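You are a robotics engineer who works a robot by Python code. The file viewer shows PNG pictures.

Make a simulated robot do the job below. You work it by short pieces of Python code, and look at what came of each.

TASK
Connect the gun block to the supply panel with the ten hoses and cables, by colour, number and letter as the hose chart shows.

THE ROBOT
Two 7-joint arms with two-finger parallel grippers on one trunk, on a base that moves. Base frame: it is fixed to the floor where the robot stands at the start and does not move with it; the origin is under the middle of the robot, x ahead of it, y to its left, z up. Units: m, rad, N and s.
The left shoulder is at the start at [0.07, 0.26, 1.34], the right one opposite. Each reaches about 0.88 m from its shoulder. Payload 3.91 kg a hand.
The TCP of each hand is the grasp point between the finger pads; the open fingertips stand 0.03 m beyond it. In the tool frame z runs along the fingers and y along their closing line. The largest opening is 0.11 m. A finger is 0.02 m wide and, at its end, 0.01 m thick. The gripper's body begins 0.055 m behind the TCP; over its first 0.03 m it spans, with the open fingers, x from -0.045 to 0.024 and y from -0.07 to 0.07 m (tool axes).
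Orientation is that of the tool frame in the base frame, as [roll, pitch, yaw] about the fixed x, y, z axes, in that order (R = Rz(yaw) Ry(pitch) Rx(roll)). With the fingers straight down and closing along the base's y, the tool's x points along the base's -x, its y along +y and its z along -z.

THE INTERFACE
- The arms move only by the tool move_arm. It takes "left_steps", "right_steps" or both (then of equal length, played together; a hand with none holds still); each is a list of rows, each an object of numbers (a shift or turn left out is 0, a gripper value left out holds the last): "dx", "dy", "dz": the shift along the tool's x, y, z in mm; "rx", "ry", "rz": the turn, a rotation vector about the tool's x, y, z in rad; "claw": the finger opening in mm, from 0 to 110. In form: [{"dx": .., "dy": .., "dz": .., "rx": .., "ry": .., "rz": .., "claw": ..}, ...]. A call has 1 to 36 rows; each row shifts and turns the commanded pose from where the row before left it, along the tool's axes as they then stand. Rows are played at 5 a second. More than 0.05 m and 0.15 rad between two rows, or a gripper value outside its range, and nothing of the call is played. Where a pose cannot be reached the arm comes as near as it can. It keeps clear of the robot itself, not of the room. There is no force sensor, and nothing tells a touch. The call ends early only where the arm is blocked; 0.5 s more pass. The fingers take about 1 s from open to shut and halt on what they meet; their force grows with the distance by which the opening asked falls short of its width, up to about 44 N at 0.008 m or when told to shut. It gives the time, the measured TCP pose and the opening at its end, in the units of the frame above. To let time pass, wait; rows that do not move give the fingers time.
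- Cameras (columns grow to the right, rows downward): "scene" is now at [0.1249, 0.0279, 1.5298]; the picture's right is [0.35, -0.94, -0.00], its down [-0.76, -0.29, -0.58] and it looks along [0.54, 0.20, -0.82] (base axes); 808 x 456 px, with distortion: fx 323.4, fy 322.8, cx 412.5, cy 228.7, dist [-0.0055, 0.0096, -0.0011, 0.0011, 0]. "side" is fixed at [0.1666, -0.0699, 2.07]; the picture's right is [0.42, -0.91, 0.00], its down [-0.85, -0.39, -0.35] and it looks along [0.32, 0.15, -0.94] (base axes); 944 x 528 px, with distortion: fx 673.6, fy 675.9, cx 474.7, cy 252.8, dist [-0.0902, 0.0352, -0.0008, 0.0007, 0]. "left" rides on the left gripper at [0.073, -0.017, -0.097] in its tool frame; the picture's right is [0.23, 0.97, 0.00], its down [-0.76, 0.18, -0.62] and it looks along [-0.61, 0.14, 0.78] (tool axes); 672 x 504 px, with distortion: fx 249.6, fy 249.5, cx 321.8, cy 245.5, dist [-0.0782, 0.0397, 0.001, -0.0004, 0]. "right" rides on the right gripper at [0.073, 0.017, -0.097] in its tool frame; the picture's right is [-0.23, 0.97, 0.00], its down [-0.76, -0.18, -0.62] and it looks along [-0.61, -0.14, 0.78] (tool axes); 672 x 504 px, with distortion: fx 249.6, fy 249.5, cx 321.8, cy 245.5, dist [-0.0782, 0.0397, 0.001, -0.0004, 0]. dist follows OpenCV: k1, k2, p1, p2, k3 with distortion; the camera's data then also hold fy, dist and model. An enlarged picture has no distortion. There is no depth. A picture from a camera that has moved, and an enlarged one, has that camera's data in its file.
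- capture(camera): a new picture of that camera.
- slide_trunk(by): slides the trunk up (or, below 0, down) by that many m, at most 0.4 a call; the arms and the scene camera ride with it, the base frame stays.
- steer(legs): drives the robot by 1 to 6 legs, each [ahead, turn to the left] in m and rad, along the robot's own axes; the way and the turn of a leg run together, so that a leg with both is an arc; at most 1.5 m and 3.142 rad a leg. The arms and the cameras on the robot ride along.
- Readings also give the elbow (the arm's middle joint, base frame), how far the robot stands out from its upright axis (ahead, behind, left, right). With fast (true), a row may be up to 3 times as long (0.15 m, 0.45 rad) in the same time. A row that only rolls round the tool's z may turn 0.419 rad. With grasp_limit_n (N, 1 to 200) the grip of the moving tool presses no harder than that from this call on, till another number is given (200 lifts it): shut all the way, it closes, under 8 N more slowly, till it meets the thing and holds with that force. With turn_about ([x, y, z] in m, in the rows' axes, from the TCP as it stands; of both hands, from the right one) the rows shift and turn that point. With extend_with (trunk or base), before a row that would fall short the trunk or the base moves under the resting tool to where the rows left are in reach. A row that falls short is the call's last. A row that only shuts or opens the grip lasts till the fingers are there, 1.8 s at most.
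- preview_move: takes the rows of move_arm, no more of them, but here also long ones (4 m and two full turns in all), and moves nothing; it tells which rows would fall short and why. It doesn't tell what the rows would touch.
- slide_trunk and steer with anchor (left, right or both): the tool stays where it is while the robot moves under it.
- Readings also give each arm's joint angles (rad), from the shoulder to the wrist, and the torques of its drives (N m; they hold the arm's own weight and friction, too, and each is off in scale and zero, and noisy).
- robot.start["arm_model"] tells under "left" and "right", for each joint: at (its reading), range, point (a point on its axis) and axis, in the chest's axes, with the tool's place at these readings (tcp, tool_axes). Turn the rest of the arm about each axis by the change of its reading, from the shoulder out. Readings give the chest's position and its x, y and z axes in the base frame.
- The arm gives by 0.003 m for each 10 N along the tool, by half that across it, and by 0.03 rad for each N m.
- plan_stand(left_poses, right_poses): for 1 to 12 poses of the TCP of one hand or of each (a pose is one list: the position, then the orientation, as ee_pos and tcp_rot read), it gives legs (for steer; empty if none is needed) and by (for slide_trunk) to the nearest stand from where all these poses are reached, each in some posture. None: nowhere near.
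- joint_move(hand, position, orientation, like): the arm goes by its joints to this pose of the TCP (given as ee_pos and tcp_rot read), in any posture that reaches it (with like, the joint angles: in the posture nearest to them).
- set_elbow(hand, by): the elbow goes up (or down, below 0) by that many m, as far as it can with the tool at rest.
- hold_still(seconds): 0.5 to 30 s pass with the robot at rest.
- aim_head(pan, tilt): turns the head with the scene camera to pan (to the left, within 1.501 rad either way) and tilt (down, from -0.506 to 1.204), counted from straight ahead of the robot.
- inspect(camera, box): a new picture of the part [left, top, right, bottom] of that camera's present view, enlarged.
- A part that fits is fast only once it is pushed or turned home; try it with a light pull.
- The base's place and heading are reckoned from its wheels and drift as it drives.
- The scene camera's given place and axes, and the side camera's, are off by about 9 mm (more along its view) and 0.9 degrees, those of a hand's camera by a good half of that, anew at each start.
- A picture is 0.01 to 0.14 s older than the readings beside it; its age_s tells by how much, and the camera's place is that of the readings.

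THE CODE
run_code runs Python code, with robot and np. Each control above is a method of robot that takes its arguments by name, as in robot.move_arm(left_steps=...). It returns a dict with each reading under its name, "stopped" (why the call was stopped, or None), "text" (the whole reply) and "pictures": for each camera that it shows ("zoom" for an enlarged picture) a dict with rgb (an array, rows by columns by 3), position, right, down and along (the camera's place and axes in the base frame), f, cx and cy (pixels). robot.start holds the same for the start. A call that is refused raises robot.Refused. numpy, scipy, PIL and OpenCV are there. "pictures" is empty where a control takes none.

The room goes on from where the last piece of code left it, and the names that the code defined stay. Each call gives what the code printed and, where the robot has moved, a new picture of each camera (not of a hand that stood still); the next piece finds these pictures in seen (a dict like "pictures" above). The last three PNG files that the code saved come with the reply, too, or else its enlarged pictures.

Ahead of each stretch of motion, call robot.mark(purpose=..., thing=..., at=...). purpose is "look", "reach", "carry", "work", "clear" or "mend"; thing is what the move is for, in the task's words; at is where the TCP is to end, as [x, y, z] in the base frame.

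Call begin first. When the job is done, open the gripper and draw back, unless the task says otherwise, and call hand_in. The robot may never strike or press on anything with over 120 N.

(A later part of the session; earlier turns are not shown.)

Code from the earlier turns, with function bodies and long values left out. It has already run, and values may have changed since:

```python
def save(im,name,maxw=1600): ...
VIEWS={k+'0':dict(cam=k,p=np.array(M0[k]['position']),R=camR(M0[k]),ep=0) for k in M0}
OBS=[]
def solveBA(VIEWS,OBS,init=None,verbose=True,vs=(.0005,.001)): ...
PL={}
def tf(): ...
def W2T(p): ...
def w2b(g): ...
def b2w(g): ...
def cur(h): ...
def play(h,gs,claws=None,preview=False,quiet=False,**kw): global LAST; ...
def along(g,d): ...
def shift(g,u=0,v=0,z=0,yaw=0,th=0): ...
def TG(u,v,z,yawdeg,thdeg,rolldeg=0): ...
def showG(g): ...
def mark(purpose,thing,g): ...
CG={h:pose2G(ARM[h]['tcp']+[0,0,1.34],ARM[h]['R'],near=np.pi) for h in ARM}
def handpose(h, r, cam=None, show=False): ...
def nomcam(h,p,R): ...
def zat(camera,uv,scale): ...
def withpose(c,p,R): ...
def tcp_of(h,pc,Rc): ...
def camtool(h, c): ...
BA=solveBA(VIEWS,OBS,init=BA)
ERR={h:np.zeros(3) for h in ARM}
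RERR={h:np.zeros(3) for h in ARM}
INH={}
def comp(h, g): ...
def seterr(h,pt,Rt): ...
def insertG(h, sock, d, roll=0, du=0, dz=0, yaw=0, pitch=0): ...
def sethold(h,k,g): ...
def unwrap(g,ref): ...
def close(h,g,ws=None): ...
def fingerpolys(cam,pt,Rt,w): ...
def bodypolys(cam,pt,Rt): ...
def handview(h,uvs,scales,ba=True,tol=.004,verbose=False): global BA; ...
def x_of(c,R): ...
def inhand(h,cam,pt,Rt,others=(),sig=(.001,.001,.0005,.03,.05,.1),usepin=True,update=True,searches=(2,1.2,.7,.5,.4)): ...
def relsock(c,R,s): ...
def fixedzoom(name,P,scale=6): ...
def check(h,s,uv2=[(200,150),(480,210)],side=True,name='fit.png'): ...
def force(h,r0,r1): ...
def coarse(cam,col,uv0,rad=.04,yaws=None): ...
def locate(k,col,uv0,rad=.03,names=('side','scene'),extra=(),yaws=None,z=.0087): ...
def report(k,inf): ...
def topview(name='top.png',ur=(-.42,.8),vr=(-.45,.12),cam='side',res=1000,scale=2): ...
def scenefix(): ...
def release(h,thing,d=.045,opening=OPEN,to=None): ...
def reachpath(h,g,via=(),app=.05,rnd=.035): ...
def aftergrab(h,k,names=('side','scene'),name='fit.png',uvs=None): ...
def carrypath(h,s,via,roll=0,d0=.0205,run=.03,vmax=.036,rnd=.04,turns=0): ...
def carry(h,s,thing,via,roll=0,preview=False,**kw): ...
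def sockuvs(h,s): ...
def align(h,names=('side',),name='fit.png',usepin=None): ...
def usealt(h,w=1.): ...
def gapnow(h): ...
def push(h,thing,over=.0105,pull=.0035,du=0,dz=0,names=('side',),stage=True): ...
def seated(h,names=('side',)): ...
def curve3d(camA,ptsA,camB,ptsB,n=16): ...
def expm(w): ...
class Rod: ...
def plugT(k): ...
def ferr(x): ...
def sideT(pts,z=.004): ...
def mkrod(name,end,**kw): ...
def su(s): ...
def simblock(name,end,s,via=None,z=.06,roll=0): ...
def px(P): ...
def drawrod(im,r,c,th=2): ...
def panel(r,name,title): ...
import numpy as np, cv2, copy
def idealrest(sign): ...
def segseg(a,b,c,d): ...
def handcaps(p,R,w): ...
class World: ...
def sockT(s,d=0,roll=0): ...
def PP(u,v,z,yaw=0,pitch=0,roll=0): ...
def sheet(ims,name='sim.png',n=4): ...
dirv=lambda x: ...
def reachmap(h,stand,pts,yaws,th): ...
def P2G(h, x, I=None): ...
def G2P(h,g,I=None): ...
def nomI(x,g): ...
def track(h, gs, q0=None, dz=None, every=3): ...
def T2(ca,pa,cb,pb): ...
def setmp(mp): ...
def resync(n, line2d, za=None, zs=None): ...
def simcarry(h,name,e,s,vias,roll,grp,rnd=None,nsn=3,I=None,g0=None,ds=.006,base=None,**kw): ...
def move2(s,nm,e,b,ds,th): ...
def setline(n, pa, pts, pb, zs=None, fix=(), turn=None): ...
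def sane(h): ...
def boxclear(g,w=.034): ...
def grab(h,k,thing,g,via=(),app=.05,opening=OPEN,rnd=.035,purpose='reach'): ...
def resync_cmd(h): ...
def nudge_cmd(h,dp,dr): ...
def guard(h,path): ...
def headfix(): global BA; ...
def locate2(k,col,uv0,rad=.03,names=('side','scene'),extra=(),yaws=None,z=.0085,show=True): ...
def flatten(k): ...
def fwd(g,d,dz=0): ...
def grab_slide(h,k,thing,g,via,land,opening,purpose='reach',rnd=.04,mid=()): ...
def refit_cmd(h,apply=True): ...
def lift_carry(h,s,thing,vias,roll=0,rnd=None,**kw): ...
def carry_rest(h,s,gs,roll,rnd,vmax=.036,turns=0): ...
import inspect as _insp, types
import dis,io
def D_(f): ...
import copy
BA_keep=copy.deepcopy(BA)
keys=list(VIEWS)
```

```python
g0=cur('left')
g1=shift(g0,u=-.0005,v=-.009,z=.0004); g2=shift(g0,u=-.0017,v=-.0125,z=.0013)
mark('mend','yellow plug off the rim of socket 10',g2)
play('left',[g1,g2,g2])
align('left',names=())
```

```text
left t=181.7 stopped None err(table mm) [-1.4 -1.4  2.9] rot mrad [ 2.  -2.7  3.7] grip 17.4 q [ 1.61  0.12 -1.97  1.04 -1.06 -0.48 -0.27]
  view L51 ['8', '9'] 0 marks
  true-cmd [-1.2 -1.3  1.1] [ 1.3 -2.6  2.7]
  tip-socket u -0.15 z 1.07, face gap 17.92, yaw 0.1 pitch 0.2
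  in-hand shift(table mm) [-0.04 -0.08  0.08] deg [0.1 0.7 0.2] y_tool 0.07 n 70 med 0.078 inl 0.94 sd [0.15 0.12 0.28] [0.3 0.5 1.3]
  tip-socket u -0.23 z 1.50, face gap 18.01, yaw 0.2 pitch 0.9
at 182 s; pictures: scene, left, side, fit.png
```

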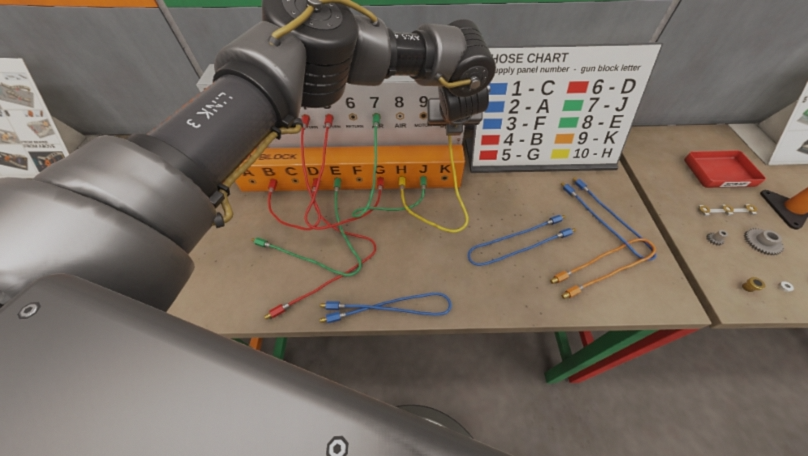

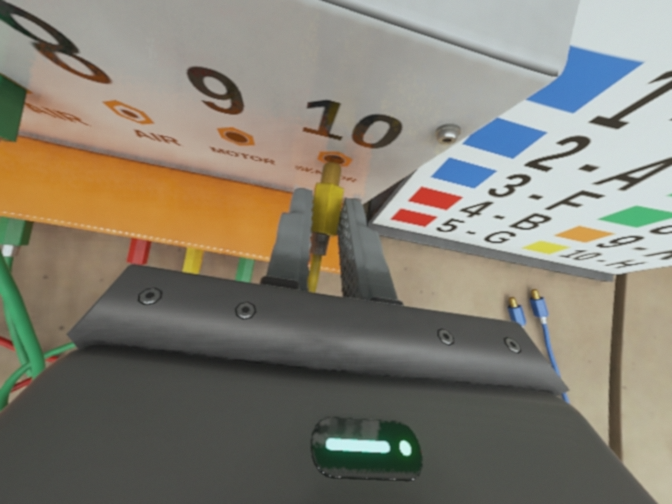

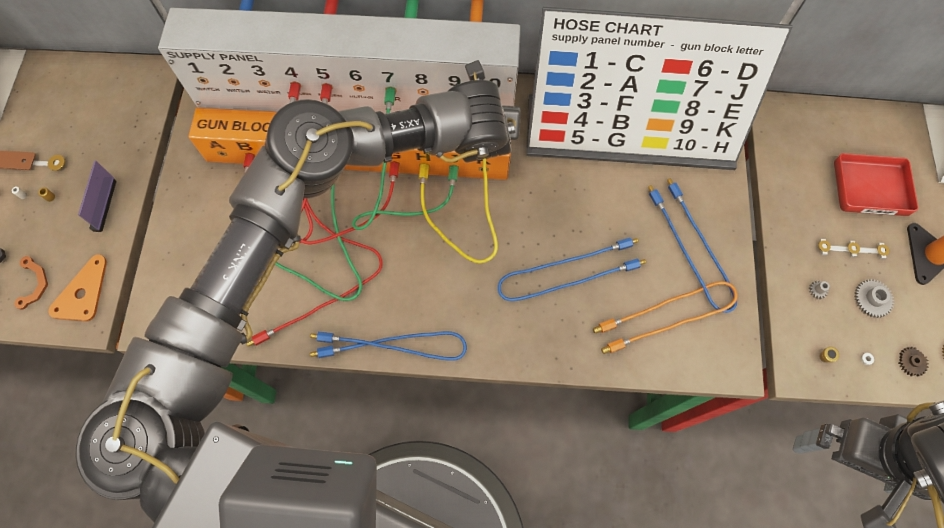

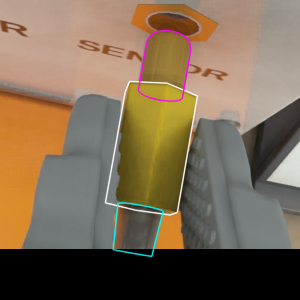

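```python
def short(f):
    out=[]
    for i in dis.get_instructions(f):
        if i.opname in ('RESUME','PUSH_NULL','NOP','COPY','SWAP','PRECALL','TO_BOOL','CACHE'): continue
        a=i.argrepr.replace(' + NULL|self','').replace(' + NULL','')
        n={'LOAD_GLOBAL':'','LOAD_FAST':'','LOAD_CONST':'#','LOAD_ATTR':'.','STORE_FAST':'=>','BINARY_SUBSCR':'[]','CALL':'call','CALL_KW':'callkw','BINARY_OP':'op','LOAD_DEREF':'','POP_TOP':';','LOAD_FAST_LOAD_FAST':'','STORE_FAST_STORE_FAST':'=>','STORE_FAST_LOAD_FAST':'=>ld','BUILD_LIST':'list','BUILD_TUPLE':'tup','COMPARE_OP':'cmp','STORE_SUBSCR':'[]=','STORE_DEREF':'=>','RETURN_VALUE':'RET','POP_JUMP_IF_FALSE':'ifnot','POP_JUMP_IF_TRUE':'if','UNARY_NEGATIVE':'neg','STORE_GLOBAL':'=>G'}.get(i.opname,i.opname+':')
        if i.opname in('CALL','CALL_KW','BUILD_LIST','BUILD_TUPLE'): a=str(i.arg)
        if i.starts_line and out: out.append('\n')
        if i.is_jump_target: out.append('<L%s>'%i.label)
        out.append(n+a)
    return ' '.join(out)
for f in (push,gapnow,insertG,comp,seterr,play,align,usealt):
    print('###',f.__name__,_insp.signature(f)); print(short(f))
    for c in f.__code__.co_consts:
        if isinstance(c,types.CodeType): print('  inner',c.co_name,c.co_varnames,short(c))
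```

```text
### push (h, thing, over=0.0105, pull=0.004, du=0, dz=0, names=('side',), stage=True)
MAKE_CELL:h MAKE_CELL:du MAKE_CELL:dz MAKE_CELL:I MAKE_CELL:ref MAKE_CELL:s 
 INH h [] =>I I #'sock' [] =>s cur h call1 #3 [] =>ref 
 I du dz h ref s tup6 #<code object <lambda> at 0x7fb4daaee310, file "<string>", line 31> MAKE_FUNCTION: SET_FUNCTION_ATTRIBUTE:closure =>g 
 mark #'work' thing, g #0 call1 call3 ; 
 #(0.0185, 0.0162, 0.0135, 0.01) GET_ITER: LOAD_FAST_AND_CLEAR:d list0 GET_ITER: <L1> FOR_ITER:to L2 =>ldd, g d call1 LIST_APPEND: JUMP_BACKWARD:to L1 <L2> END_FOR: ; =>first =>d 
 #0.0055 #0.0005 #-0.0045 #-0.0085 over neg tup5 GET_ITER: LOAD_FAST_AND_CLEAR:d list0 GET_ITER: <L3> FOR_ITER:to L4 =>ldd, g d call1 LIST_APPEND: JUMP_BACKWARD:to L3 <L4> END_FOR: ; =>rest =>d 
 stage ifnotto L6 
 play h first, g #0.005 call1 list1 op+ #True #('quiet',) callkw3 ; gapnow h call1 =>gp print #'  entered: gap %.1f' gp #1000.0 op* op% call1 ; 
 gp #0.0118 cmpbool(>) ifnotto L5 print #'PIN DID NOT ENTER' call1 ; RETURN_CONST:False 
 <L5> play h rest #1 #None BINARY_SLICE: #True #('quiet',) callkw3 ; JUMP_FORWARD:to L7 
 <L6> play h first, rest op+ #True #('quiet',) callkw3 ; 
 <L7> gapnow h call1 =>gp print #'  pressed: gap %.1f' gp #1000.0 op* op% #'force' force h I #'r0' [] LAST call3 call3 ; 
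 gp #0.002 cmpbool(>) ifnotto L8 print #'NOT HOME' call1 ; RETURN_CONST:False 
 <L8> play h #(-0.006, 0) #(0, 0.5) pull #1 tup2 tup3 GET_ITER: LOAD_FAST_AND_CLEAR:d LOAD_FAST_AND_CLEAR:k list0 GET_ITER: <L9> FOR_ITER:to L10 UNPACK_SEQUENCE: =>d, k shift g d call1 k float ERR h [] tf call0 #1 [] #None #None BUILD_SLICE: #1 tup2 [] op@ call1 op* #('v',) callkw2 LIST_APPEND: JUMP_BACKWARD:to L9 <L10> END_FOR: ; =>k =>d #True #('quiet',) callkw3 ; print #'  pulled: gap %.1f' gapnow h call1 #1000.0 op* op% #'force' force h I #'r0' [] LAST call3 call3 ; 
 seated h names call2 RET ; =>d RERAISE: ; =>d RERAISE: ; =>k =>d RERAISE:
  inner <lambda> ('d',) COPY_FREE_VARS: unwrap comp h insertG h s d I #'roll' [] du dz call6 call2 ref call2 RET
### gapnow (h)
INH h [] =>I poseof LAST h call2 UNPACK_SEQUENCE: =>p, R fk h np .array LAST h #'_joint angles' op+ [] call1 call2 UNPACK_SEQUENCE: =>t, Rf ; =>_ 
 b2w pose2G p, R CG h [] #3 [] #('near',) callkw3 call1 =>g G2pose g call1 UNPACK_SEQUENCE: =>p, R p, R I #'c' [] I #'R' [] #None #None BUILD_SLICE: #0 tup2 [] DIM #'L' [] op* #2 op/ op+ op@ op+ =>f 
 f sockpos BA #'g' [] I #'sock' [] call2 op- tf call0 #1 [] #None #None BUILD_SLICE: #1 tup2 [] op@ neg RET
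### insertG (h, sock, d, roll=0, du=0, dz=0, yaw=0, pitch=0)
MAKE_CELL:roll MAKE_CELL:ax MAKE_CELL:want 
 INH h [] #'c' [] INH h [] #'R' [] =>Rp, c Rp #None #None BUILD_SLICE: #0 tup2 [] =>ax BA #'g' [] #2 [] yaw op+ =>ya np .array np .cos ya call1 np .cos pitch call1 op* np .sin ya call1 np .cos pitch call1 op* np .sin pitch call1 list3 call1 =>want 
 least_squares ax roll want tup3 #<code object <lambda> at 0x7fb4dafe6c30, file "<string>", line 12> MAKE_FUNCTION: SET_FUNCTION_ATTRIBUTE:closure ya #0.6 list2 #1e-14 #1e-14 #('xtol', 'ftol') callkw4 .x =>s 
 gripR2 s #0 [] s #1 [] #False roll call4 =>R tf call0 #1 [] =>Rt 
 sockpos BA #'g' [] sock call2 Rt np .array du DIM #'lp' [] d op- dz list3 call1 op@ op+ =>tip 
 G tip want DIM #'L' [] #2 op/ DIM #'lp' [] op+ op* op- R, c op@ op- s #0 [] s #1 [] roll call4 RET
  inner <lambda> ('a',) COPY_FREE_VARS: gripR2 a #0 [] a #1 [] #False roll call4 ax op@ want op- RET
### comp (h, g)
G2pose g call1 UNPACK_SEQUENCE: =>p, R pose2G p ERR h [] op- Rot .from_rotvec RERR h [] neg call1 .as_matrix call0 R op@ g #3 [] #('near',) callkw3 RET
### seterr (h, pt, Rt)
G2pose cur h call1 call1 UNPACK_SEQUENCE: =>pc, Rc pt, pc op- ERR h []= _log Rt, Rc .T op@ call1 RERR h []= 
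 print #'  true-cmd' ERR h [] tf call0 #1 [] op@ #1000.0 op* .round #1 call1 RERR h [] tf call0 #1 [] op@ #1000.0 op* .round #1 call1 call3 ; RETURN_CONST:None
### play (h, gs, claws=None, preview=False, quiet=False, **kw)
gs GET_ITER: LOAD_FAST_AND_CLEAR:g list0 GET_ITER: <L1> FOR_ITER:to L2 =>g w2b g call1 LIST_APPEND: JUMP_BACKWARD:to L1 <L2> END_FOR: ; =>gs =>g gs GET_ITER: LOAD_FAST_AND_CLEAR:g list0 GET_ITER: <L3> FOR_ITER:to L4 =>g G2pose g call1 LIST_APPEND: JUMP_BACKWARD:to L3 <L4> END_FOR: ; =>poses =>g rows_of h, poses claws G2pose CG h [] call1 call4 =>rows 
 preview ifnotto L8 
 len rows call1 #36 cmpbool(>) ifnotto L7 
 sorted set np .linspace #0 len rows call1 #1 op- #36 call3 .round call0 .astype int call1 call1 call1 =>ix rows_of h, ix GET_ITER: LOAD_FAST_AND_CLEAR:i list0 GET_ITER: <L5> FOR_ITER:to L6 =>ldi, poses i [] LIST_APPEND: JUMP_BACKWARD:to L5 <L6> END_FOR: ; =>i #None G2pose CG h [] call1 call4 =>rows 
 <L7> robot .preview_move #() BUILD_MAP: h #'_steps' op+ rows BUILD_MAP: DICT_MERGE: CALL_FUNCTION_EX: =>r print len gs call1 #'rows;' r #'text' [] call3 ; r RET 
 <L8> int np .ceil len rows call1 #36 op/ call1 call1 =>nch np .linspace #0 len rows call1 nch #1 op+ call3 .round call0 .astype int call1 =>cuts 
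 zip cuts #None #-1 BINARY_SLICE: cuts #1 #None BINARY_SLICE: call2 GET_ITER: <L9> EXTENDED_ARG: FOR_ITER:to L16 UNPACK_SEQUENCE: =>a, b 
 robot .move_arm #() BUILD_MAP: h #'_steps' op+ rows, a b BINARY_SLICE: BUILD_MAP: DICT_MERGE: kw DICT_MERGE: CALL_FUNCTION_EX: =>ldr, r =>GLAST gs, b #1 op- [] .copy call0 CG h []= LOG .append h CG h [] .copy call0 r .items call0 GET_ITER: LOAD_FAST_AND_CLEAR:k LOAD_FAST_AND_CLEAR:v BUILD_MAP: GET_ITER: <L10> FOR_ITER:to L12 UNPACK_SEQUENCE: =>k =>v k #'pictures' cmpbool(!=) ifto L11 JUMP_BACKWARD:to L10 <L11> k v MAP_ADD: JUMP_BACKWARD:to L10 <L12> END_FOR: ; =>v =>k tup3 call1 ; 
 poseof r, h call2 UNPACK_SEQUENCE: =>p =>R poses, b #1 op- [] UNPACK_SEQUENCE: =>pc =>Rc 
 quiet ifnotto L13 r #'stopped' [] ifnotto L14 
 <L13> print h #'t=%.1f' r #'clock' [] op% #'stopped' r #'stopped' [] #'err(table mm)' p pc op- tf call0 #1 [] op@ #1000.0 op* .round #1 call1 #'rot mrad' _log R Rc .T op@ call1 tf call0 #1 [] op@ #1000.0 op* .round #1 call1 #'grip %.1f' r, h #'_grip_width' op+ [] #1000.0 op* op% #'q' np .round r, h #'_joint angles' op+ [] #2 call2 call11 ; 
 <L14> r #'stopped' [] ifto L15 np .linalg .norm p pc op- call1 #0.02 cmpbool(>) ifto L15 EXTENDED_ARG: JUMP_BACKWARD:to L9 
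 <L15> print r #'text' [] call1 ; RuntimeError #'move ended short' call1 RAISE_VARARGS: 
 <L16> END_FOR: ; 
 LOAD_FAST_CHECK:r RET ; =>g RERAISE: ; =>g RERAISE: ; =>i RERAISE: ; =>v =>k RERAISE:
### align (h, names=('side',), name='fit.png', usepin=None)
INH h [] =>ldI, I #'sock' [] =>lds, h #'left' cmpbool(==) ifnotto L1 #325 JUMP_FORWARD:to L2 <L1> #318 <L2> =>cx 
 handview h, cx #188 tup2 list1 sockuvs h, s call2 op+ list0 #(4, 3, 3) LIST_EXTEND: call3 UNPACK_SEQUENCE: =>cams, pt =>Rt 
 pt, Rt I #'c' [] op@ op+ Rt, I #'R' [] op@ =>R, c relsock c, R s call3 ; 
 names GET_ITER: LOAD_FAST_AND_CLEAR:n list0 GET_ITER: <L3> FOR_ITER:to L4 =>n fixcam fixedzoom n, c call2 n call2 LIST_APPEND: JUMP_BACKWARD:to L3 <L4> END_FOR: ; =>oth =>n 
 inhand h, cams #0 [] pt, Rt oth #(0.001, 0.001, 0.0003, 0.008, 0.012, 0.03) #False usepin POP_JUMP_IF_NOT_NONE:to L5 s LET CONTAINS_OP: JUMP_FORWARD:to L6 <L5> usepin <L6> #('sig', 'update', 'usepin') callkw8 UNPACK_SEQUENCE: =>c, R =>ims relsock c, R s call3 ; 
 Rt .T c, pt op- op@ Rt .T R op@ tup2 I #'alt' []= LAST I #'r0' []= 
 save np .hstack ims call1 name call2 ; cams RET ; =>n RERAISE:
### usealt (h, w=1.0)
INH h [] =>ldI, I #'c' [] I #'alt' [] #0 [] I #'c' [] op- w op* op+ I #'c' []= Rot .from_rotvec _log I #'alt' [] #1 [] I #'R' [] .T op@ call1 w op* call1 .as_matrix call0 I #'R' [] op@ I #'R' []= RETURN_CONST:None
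at 182 s; pictures: none, as the robot has not moved
```

```python
def gins(h,d,du=0,dz=0):
    I=INH[h]
    return unwrap(comp(h,insertG(h,I['sock'],d,I['roll'],du,dz)),cur(h)[3])
def tiperr(h):
    """lateral correction (m) that the next insertion row would command"""
    I=INH[h]; g=gins(h,0.018); d=(g[:3]-cur(h)[:3])@tf()[1]
    return d[[0,2]]
def creep(h,thing,d=0.0158,names=()):
    gp=gapnow(h)
    ds=[x for x in (0.0185,0.0168) if x<gp-0.0005]+[d,d]
    mark('work',thing,gins(h,0))
    play(h,[gins(h,x) for x in ds],quiet=True)
    align(h,names=names)
def push2(h,thing,over=0.0105,pull=0.004,du=0,dz=0,names=()):
    I=INH[h]; g=lambda d:gins(h,d,du,dz)
    gp=gapnow(h)
    mark('work',thing,g(0))
    first=[g(d) for d in (0.0185,0.0162) if d<gp+0.0005]
    if not first: first=[g(0.0152)]
    first+=[g(0.0135),g(0.010),g(0.005)]
    play(h,first,quiet=True); gp=gapnow(h); print('  entered: gap %.1f'%(gp*1000))
    if gp>0.0118: print('PIN DID NOT ENTER'); return False
    play(h,[g(d) for d in (0.0005,-0.0045,-0.0085,-over)],quiet=True)
    gp=gapnow(h); print('  pressed: gap %.1f'%(gp*1000),'force',force(h,I['r0'],LAST))
    if gp>0.002: print('NOT HOME'); return False
    ev=float(ERR[h]@tf()[1][:,1])
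    play(h,[shift(g(d),v=k*ev) for d,k in ((-0.006,0),(0,0.5),(pull,1))],quiet=True)
    print('  pulled: gap %.1f'%(gapnow(h)*1000),'force',force(h,I['r0'],LAST))
    return seated(h,names)
usealt('left',.3)
print(tiperr('left')*1000)
creep('left','yellow cable into panel socket 10')
print(tiperr('left')*1000)
```

```text
[ 0.06548379 -0.85545752]
  view L52 ['9'] 0 marks
  true-cmd [-1.5 -1.3 -0.2] [-1.9 -3.8 -5.2]
  tip-socket u 0.09 z -1.44, face gap 15.81, yaw -0.5 pitch -0.2
  in-hand shift(table mm) [-0.03 -0.13  0.11] deg [0.1 0.7 0.1] y_tool 0.07 n 70 med 0.060 inl 0.96 sd [0.13 0.11 0.27] [0.3 0.5 1.2]
  tip-socket u 0.04 z -1.00, face gap 15.94, yaw -0.4 pitch 0.5
[0.30038027 1.29556203]
at 183 s; pictures: scene, side, fit.png
```

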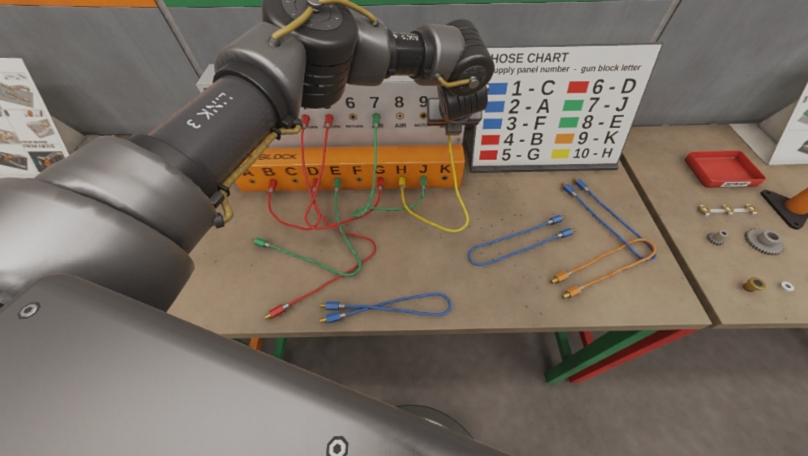

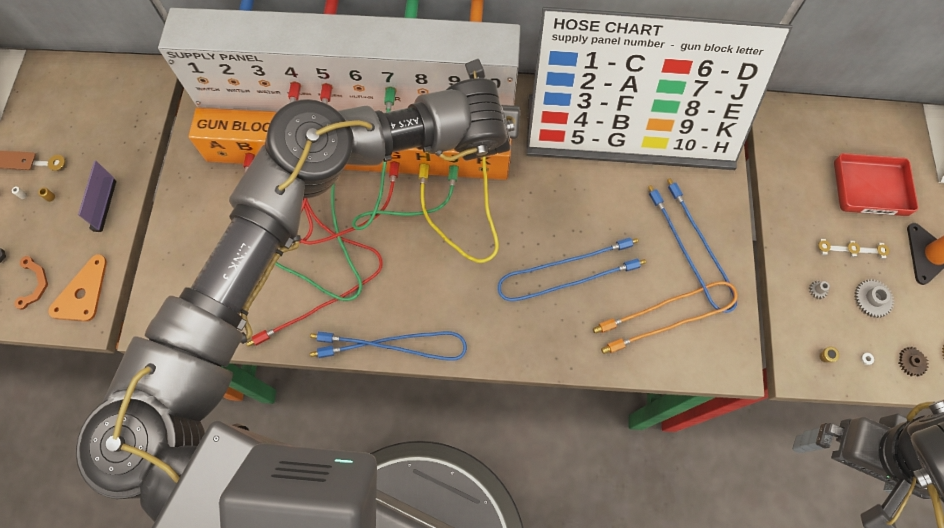

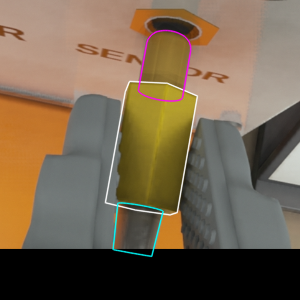

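```python
print(push2('left','yellow cable into panel socket 10',du=-0.0002,dz=-0.0003))
```

```text
entered: gap 12.1
PIN DID NOT ENTER
False
at 184 s; pictures: scene, right, side
```

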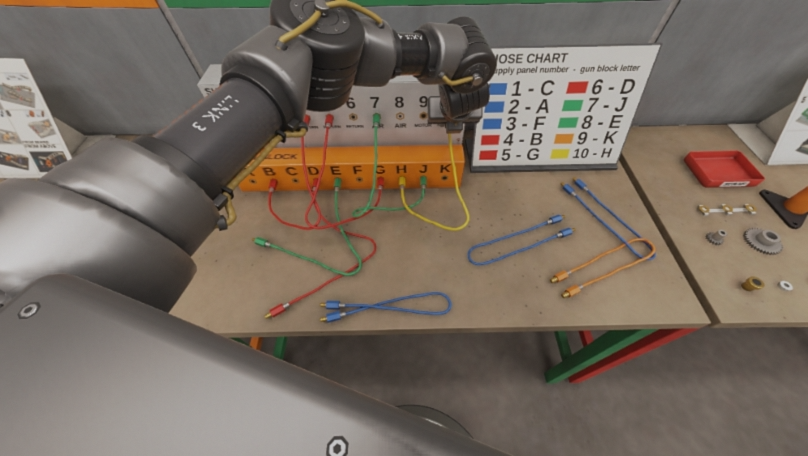

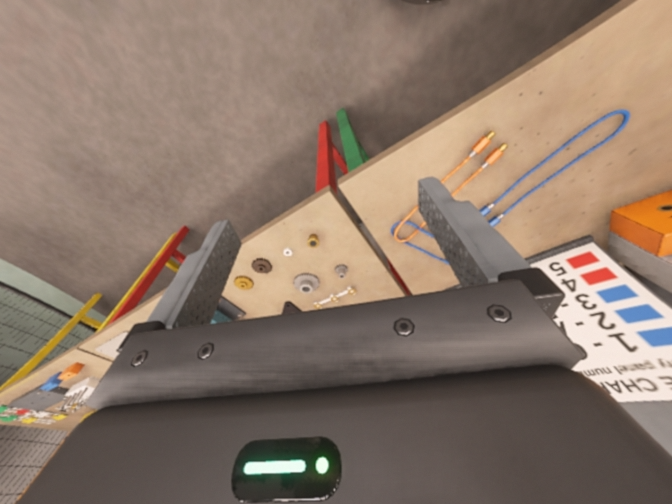

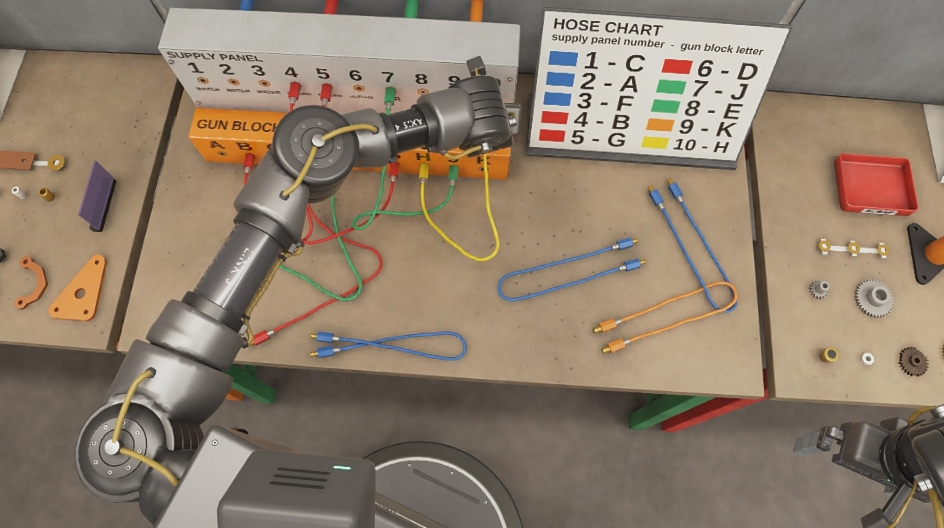

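```python
print(showG(CG['left'])); E1=(ERR['left'].copy(),RERR['left'].copy()); r0=INH['left']['r0']
print(force('left',r0,LAST))
align('left',names=())
z=zat('left',(331,172),10); save(z['rgb'],'z.png')
print(LAST['text'])
```

```text
(array([262.2,  34.2, 212.1]), array([ 0.4, 41.4,  0.2]))
[ 0.8 15.9  1.9]
  view L53 ['9'] 1 marks
  true-cmd [-0.9 -9.1 -0.7] [-19.6   0.6  -0.1]
  tip-socket u 0.11 z -1.65, face gap 13.28, yaw 0.3 pitch -1.0
  in-hand shift(table mm) [-0.01 -0.21  0.02] deg [-0.1  0.  -0.1] y_tool 0.08 n 60 med 0.042 inl 0.88 sd [0.12 0.1  0.27] [0.3 0.5 1.2]
  tip-socket u 0.15 z -1.61, face gap 13.49, yaw 0.2 pitch -1.0
clock: 183.9
left_ee_pos: [0.7599, 0.1691, 1.0608]
left_tcp_rot: [-3.135, -0.702, 0.367]
left_grip_width: 0.0174
left_joint angles: [1.599, 0.098, -1.97, 0.965, -1.049, -0.426, -0.319]
left_joint torques: [31.29, 3.78, 4.91, -5.46, 1.76, -3.21, 0.28]
left_elbow: [0.4528, 0.2685, 1.3403]
right_ee_pos: [0.3964, -0.4812, 1.24]
right_tcp_rot: [3.14, 0.001, 3.141]
right_grip_width: 0.1098
right_joint angles: [-0.318, 2.211, 0.321, 2.042, -1.213, 0.501, 2.342]
right_joint torques: [11.26, 13.96, 6.37, -2.74, 0.05, 0.18, -0.13]
right_elbow: [0.1719, -0.5578, 1.5551]
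left joints allow a turn about the tool's z of: [2.967, -6.283]
trunk travel left (down, up): [-0.85, 0.09]
robot x, y, heading: [0.0017, -0.0002, 0.003]
stands out: [0.791, 0.284, 0.35, 0.643]
chest position: [-0.0023, -0.0013, 1.3414]
chest axes: [[1.0, -0.0002, 0.0022], [0.0002, 1.0, 0.0009], [-0.0022, -0.0009, 1.0]]
head pan, tilt: [0.358, 0.955]
at 184 s; pictures: fit.png, z.png
```

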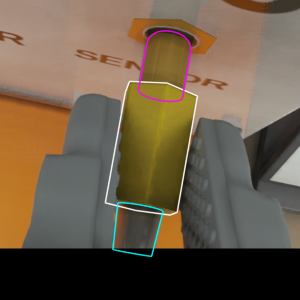

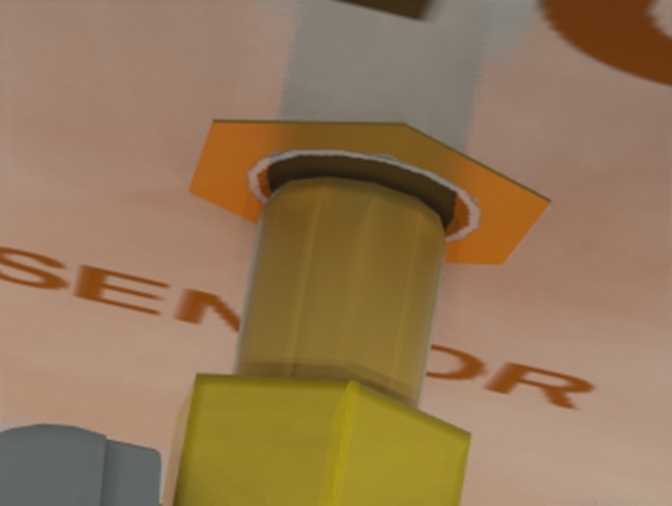

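```python
g0=cur('left')
mark('mend','yellow plug off the lower rim into socket 10',shift(g0,z=.0018))
play('left',[shift(g0,v=v/1000,z=z/1000) for v,z in ((-4.5,0.6),(-7.5,1.8),(-7,1.9),(-4,1.8),(0,1.7))])
print(gapnow('left')*1000, force('left',r0,LAST))
```

```text
left t=185.2 stopped None err(table mm) [ 0.  -1.1 -1.7] rot mrad [-3.8  0.4 -0.7] grip 17.4 q [ 1.6   0.1  -1.97  0.96 -1.04 -0.44 -0.33]
4.883961795205435 [-1.8  2.   2.3]
at 185 s; pictures: scene, left, side
```

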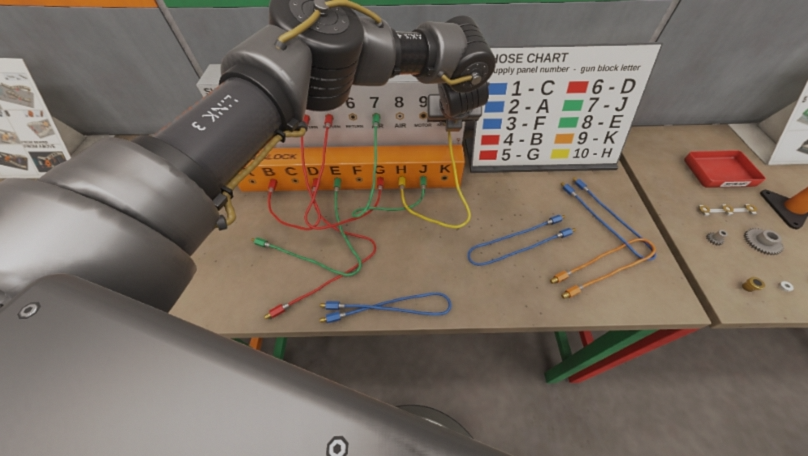

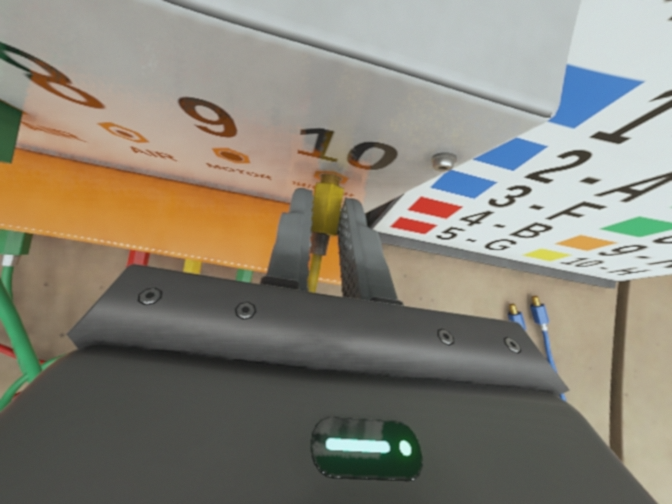

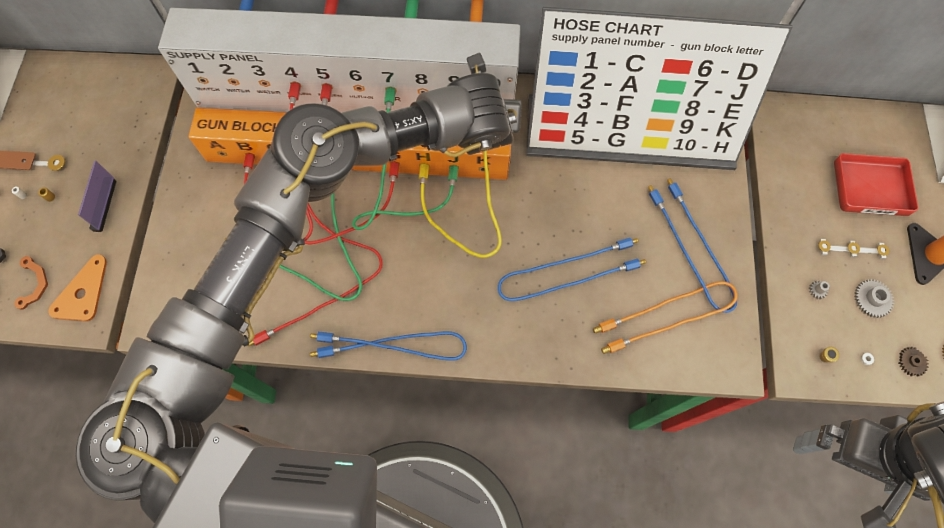

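```python
def home(h,thing,d_now=0.005,over=0.0105,pull=0.004,ev=-0.001,r0=None,names=()):
    g0=cur(h); g=lambda d:shift(g0,v=d_now-d); r0=r0 or INH[h]['r0']
    mark('work',thing,g(0))
    play(h,[g(d) for d in (0.0005,-0.0045,-0.0085,-over)],quiet=True)
    gp=gapnow(h); print('  pressed: gap %.1f'%(gp*1000),'force',force(h,r0,LAST))
    if gp>0.002: print('NOT HOME'); return False
    play(h,[shift(g(d),v=k*ev) for d,k in ((-0.006,0),(0,0.5),(pull,1))],quiet=True)
    print('  pulled: gap %.1f'%(gapnow(h)*1000),'force',force(h,r0,LAST))
    return seated(h,names)
print(home('left','yellow cable into panel socket 10',over=0.0115,pull=0.0045,r0=r0))
```

```text
pressed: gap -0.4 force [ 2.5 21.   3.9]
  pulled: gap -1.0 force [-1.2 -4.  -1.5]
  view L54 [] 1 marks
  true-cmd [-1.4  4.3 -1.3] [ 5.5 -1.6  0.8]
  in-hand shift(table mm) [ 0.09  0.61 -0.1 ] deg [-0.2 -0.1 -0.5] y_tool 0.19 n 17 med 0.033 inl 0.88 sd [0.2  0.13 0.48] [0.5 1.1 1.3]
  tip-socket u -0.14 z 0.49, face gap -0.83, yaw 0.2 pitch 0.3
True
at 187 s; pictures: scene, left, side, seat.png
```

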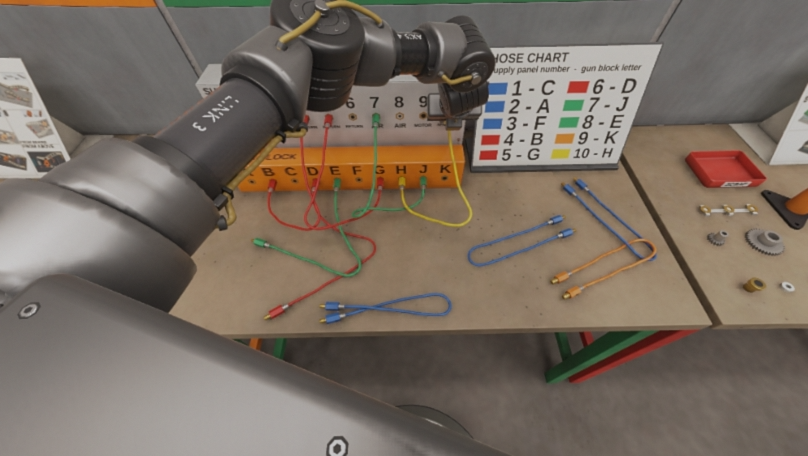

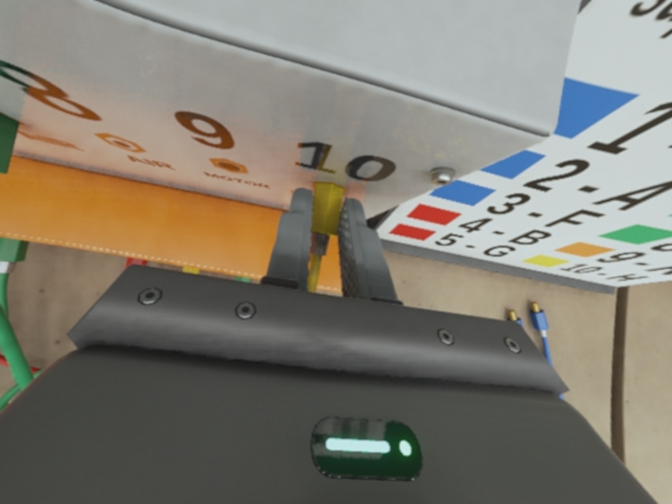

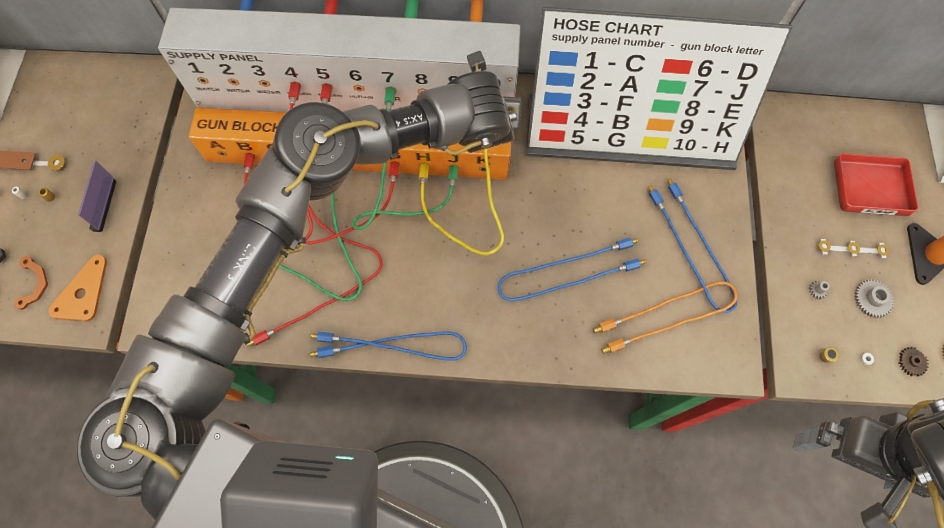

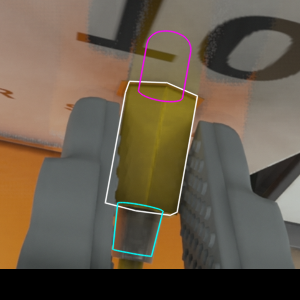

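```python
print(PL['G1a'], W2T(PL['G1a']['x'][:3])*1000, np.degrees(PL['G1a']['x'][3]-BA['g'][2]))
old=PL['G1a']['x'].copy()
locate2('G1a','green',(-0.207,-0.176),0.02,names=('scene',))
z=zat('scene',(330,230),3.2); save(z['rgb'],'z.png')
print(short(locate2)); print(short(flatten)); print(short(headfix))
```

```text
.815777  ,   0.8554242 ,   5.0247517 ],
        ...,
        [ 33.261997  ,   1.0775301 ,   3.5228746 ],
        [ 32.6411    ,   1.0948    ,   3.5306468 ],
        [ 32.366447  ,   1.0609989 ,   3.5713415 ]],

       ...,

       [[ 32.359707  ,  -0.988648  ,   2.4968376 ],
        [ 32.379906  ,  -0.9500369 ,   2.4868855 ],
        [ 32.2716    ,  -0.8526992 ,   2.5293672 ],
        ...,
        [ 48.71455   , -31.903671  ,  19.51233   ],
        [ 49.990505  , -33.889362  ,  20.107302  ],
        [ 50.50774   , -34.57283   ,  20.28865   ]],

       [[ 32.43667   ,  -1.207891  ,   2.6100106 ],
        [ 32.46154   ,  -1.1278298 ,   2.5463521 ],
        [ 32.329163  ,  -0.94033384,   2.5034554 ],
        ...,
        [ 46.332848  , -28.32634   ,  18.492203  ],
        [ 47.905758  , -31.649477  ,  19.406174  ],
        [ 48.532734  , -32.843605  ,  19.716236  ]],

       [[ 32.33305   ,  -1.3094822 ,   2.6336448 ],
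        [ 32.395073  ,  -1.2173674 ,   2.542796  ],
        [ 32.334908  ,  -1.0024245 ,   2.464782  ],
        ...,
        [ 45.13437   , -26.40015   ,  17.992512  ],
        [ 46.88839   , -30.420996  ,  19.039066  ],
        [ 47.563625  , -31.87969   ,  19.398901  ]]], shape=(523, 944, 3), dtype=float32)}, {'position': array([0.12410362, 0.02994277, 1.52567152]), 'right': array([ 0.33730196, -0.94138343, -0.00496179]), 'down': array([-0.77002864, -0.27286504, -0.57671533]), 'along': array([ 0.54155636,  0.19834793, -0.81693011]), 'f': 1927.7, 'cx': 1321.0, 'cy': 165.2, 'age_s': 0.055, 'rgb': array([[[128, 108,  85],
        [128, 108,  86],
        [128, 107,  85],
        ...,
        [ 94,  74,  56],
        [ 93,  73,  55],
        [ 92,  72,  55]],

       [[129, 109,  86],
        [127, 106,  84],
        [129, 108,  86],
        ...,
        [ 94,  74,  57],
        [ 93,  73,  56],
        [ 93,  73,  57]],

       [[127, 106,  83],
        [129, 109,  86],
        [130, 109,  87],
        ...,
        [ 93,  73,  57],
        [ 93,  73,  57],
        [ 93,  72,  56]],

       ...,

       [[150, 126, 103],
        [149, 126, 102],
        [147, 126, 101],
        ...,
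        [145, 122,  99],
        [145, 123,  99],
        [146, 124, 100]],

       [[149, 125, 102],
        [149, 126, 102],
        [148, 126, 102],
        ...,
        [145, 123,  99],
        [144, 122,  98],
        [146, 124, 100]],

       [[151, 126, 102],
        [149, 126, 102],
        [149, 126, 103],
        ...,
        [146, 124, 101],
        [146, 125, 101],
        [146, 125, 102]]], shape=(455, 808, 3), dtype=uint8), 'lab': array([[[46.743896 ,  4.6948423, 15.62267  ],
        [46.716797 ,  4.803512 , 15.54361  ],
        [46.789597 ,  4.9556074, 15.488219 ],
        ...,
        [32.93052  ,  5.770355 , 13.727641 ],
        [32.60771  ,  5.7810388, 13.485648 ],
        [32.473286 ,  5.8178   , 13.362595 ]],

       [[46.743015 ,  4.721563 , 15.692351 ],
        [46.76861  ,  4.8086653, 15.607437 ],
        [46.89844  ,  4.9371347, 15.539879 ],
        ...,
        [32.86122  ,  5.8667126, 13.521012 ],
        [32.59308  ,  5.8695183, 13.290172 ],
        [32.483883 ,  5.9117503, 13.194413 ]],

       [[46.830486 ,  4.7334824, 15.815447 ],
        [46.948936 ,  4.7718   , 15.725609 ],
        [47.142876 ,  4.869441 , 15.645126 ],
        ...,
        [32.706196 ,  6.0638065, 13.209387 ],
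        [32.51547  ,  6.065479 , 13.028446 ],
        [32.443066 ,  6.109761 , 12.994773 ]],

       ...,

       [[54.25005  ,  5.1064034, 16.353817 ],
        [54.215317 ,  4.92787  , 16.434978 ],
        [54.159138 ,  4.7363253, 16.449642 ],
        ...,
        [52.931484 ,  5.242802 , 16.093735 ],
        [52.99228  ,  5.101371 , 16.169447 ],
        [53.101852 ,  5.0108385, 16.216642 ]],

       [[54.24451  ,  5.3033223, 16.42602  ],
        [54.252434 ,  5.089765 , 16.444174 ],
        [54.268097 ,  4.8889027, 16.331247 ],
        ...,
        [52.96165  ,  5.124924 , 16.11186  ],
        [53.026283 ,  4.9440613, 16.18121  ],
        [53.11524  ,  4.879835 , 16.191196 ]],

       [[54.261997 ,  5.3628707, 16.485304 ],
        [54.278923 ,  5.1681137, 16.442175 ],
        [54.326202 ,  5.0119934, 16.226616 ],
        ...,
        [53.020004 ,  5.0823665, 16.060638 ],
        [53.128918 ,  4.86031  , 16.120882 ],
        [53.211334 ,  4.796432 , 16.110186 ]]], shape=(455, 808, 3), dtype=float32)}]} [-206.75788439 -176.06449655    7.16341635] 69.10046976307474
  scores [1.53]
  G1a [-205.9 -177.     8.4] [69.1 -0.1 -1.5] n 147 med 0.033 inl 0.96 sd [0.17 0.3  0.39]
T2W uv0 #0 [] uv0 #1 [] #0.009 list3 call1 =>P list0 =>cams 
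 #'scene' names CONTAINS_OP: ifnotto L1 headfix call0 =>n 
 <L1> names GET_ITER: <L2> FOR_ITER:to L5 =>ldnm, cams .append fixcam fixedzoom nm, P call2 nm, nm #'scene' cmpbool(==) ifnotto L3 SV #0 [] JUMP_FORWARD:to L4 <L3> #None <L4> #('view',) callkw3 call1 ; JUMP_BACKWARD:to L2 <L5> END_FOR: ; 
 cams list extra call1 op+= =>ldcams, cams GET_ITER: LOAD_FAST_AND_CLEAR:c list0 GET_ITER: <L6> FOR_ITER:to L7 =>c coarse c, col uv0, rad yaws call5 LIST_APPEND: JUMP_BACKWARD:to L6 <L7> END_FOR: ; =>bs =>c max bs #<code object <lambda> at 0x7fb4dac02170, file "<string>", line 13> MAKE_FUNCTION: #('key',) callkw2 =>b 
 zip cams, bs call2 GET_ITER: LOAD_FAST_AND_CLEAR:c LOAD_FAST_AND_CLEAR:bb list0 GET_ITER: <L8> FOR_ITER:to L11 UNPACK_SEQUENCE: =>c =>bb bb #0 [] #0.8 cmpbool(>) ifto L9 JUMP_BACKWARD:to L8 <L9> np .hypot bb #1 [] b #1 [] op- bb #2 [] b #2 [] op- call2 #0.012 cmpbool(<) ifto L10 JUMP_BACKWARD:to L8 <L10> c LIST_APPEND: JUMP_BACKWARD:to L8 <L11> END_FOR: ; =>cams =>c =>bb print #'  scores' bs GET_ITER: LOAD_FAST_AND_CLEAR:b list0 GET_ITER: <L12> FOR_ITER:to L13 =>b round float b #0 [] call1 #2 call2 LIST_APPEND: JUMP_BACKWARD:to L12 <L13> END_FOR: ; =>b call2 ; 
 fitplug cams, col list0 T2W LOAD_FAST_CHECK:b #1 [] b #2 [] z list3 call1 LIST_EXTEND: BA #'g' [] #2 [] b #3 [] op+ LIST_APPEND: #0 LIST_APPEND: #0 LIST_APPEND: #0.005 #0.005 len cams call1 #1 cmpbool(>) ifnotto L14 #0.003 JUMP_FORWARD:to L15 <L14> #0.0004 <L15> #0.2 len cams call1 #1 cmpbool(>) ifnotto L16 #0.15 JUMP_FORWARD:to L17 <L16> #0.03 <L17> #0.3 list6 call4 UNPACK_SEQUENCE: =>x =>inf 
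 dict col x #('col', 'x') callkw2 PL k []= report k inf call2 ; 
 cams GET_ITER: LOAD_FAST_AND_CLEAR:c list0 GET_ITER: <L18> FOR_ITER:to L19 =>c drawplug c list1 inf #'un' [] #None #2 BINARY_SLICE: LIST_EXTEND: col LIST_APPEND: CALL_INTRINSIC_1:INTRINSIC_LIST_TO_TUPLE #300 #0.05 #('size', 'half') BUILD_CONST_KEY_MAP: CALL_FUNCTION_EX: LIST_APPEND: JUMP_BACKWARD:to L18 <L19> END_FOR: ; =>ims =>c 
 show ifnotto L20 save np .hstack ims call1 #'loc.png' call2 ; 
 <L20> ims RET ; =>c RERAISE: ; =>bb =>c RERAISE: ; =>b RERAISE: ; =>c RERAISE:
PL k [] #'x' [] =>ldx, x #2 [] BA #'g' [] #8 [] op- =>z 
 z #0.0092 cmpbool(<) ifnotto L4 abs x #4 [] call1 #0.03 cmpbool(<) ifnotto L3 BA #'g' [] #8 [] #0.0082 op+ x #2 []= abs x #4 [] call1 #0.01 cmpbool(>) ifnotto L1 #0 JUMP_FORWARD:to L2 <L1> x #4 [] <L2> x #4 []= RETURN_CONST:None <L3> RETURN_CONST:None <L4> RETURN_CONST:None
HEADUV GET_ITER: LOAD_FAST_AND_CLEAR:uv list0 GET_ITER: <L1> FOR_ITER:to L2 =>uv zat #'scene' uv #3 call3 LIST_APPEND: JUMP_BACKWARD:to L1 <L2> END_FOR: ; =>zs =>uv NV #0 [] #1 op+= []= #'S%d' NV #0 [] op% =>key addview key #'scene' zs #0.003 #('tol',) callkw4 =>got 
 solveBA VIEWS OBS BA #False #('init', 'verbose') callkw4 =>GBA zip OBS BA #'r' [] call2 GET_ITER: LOAD_FAST_AND_CLEAR:o LOAD_FAST_AND_CLEAR:r list0 GET_ITER: <L3> FOR_ITER:to L5 UNPACK_SEQUENCE: =>o, r np .abs r call1 .max call0 #3 cmpbool(>) ifto L4 JUMP_BACKWARD:to L3 <L4> o LIST_APPEND: JUMP_BACKWARD:to L3 <L5> END_FOR: ; =>bad =>o =>r 
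 bad ifnotto L9 OBS GET_ITER: LOAD_FAST_AND_CLEAR:o list0 GET_ITER: <L6> FOR_ITER:to L8 =>ldo, o bad CONTAINS_OP: ifto L7 JUMP_BACKWARD:to L6 <L7> o LIST_APPEND: JUMP_BACKWARD:to L6 <L8> END_FOR: ; =>o OBS #None #None STORE_SLICE: 
 <L9> key SV #0 []= len got call1 RET ; =>uv RERAISE: ; =>r =>o RERAISE: ; =>o RERAISE:
at 187 s; pictures: loc.png, z.png
```

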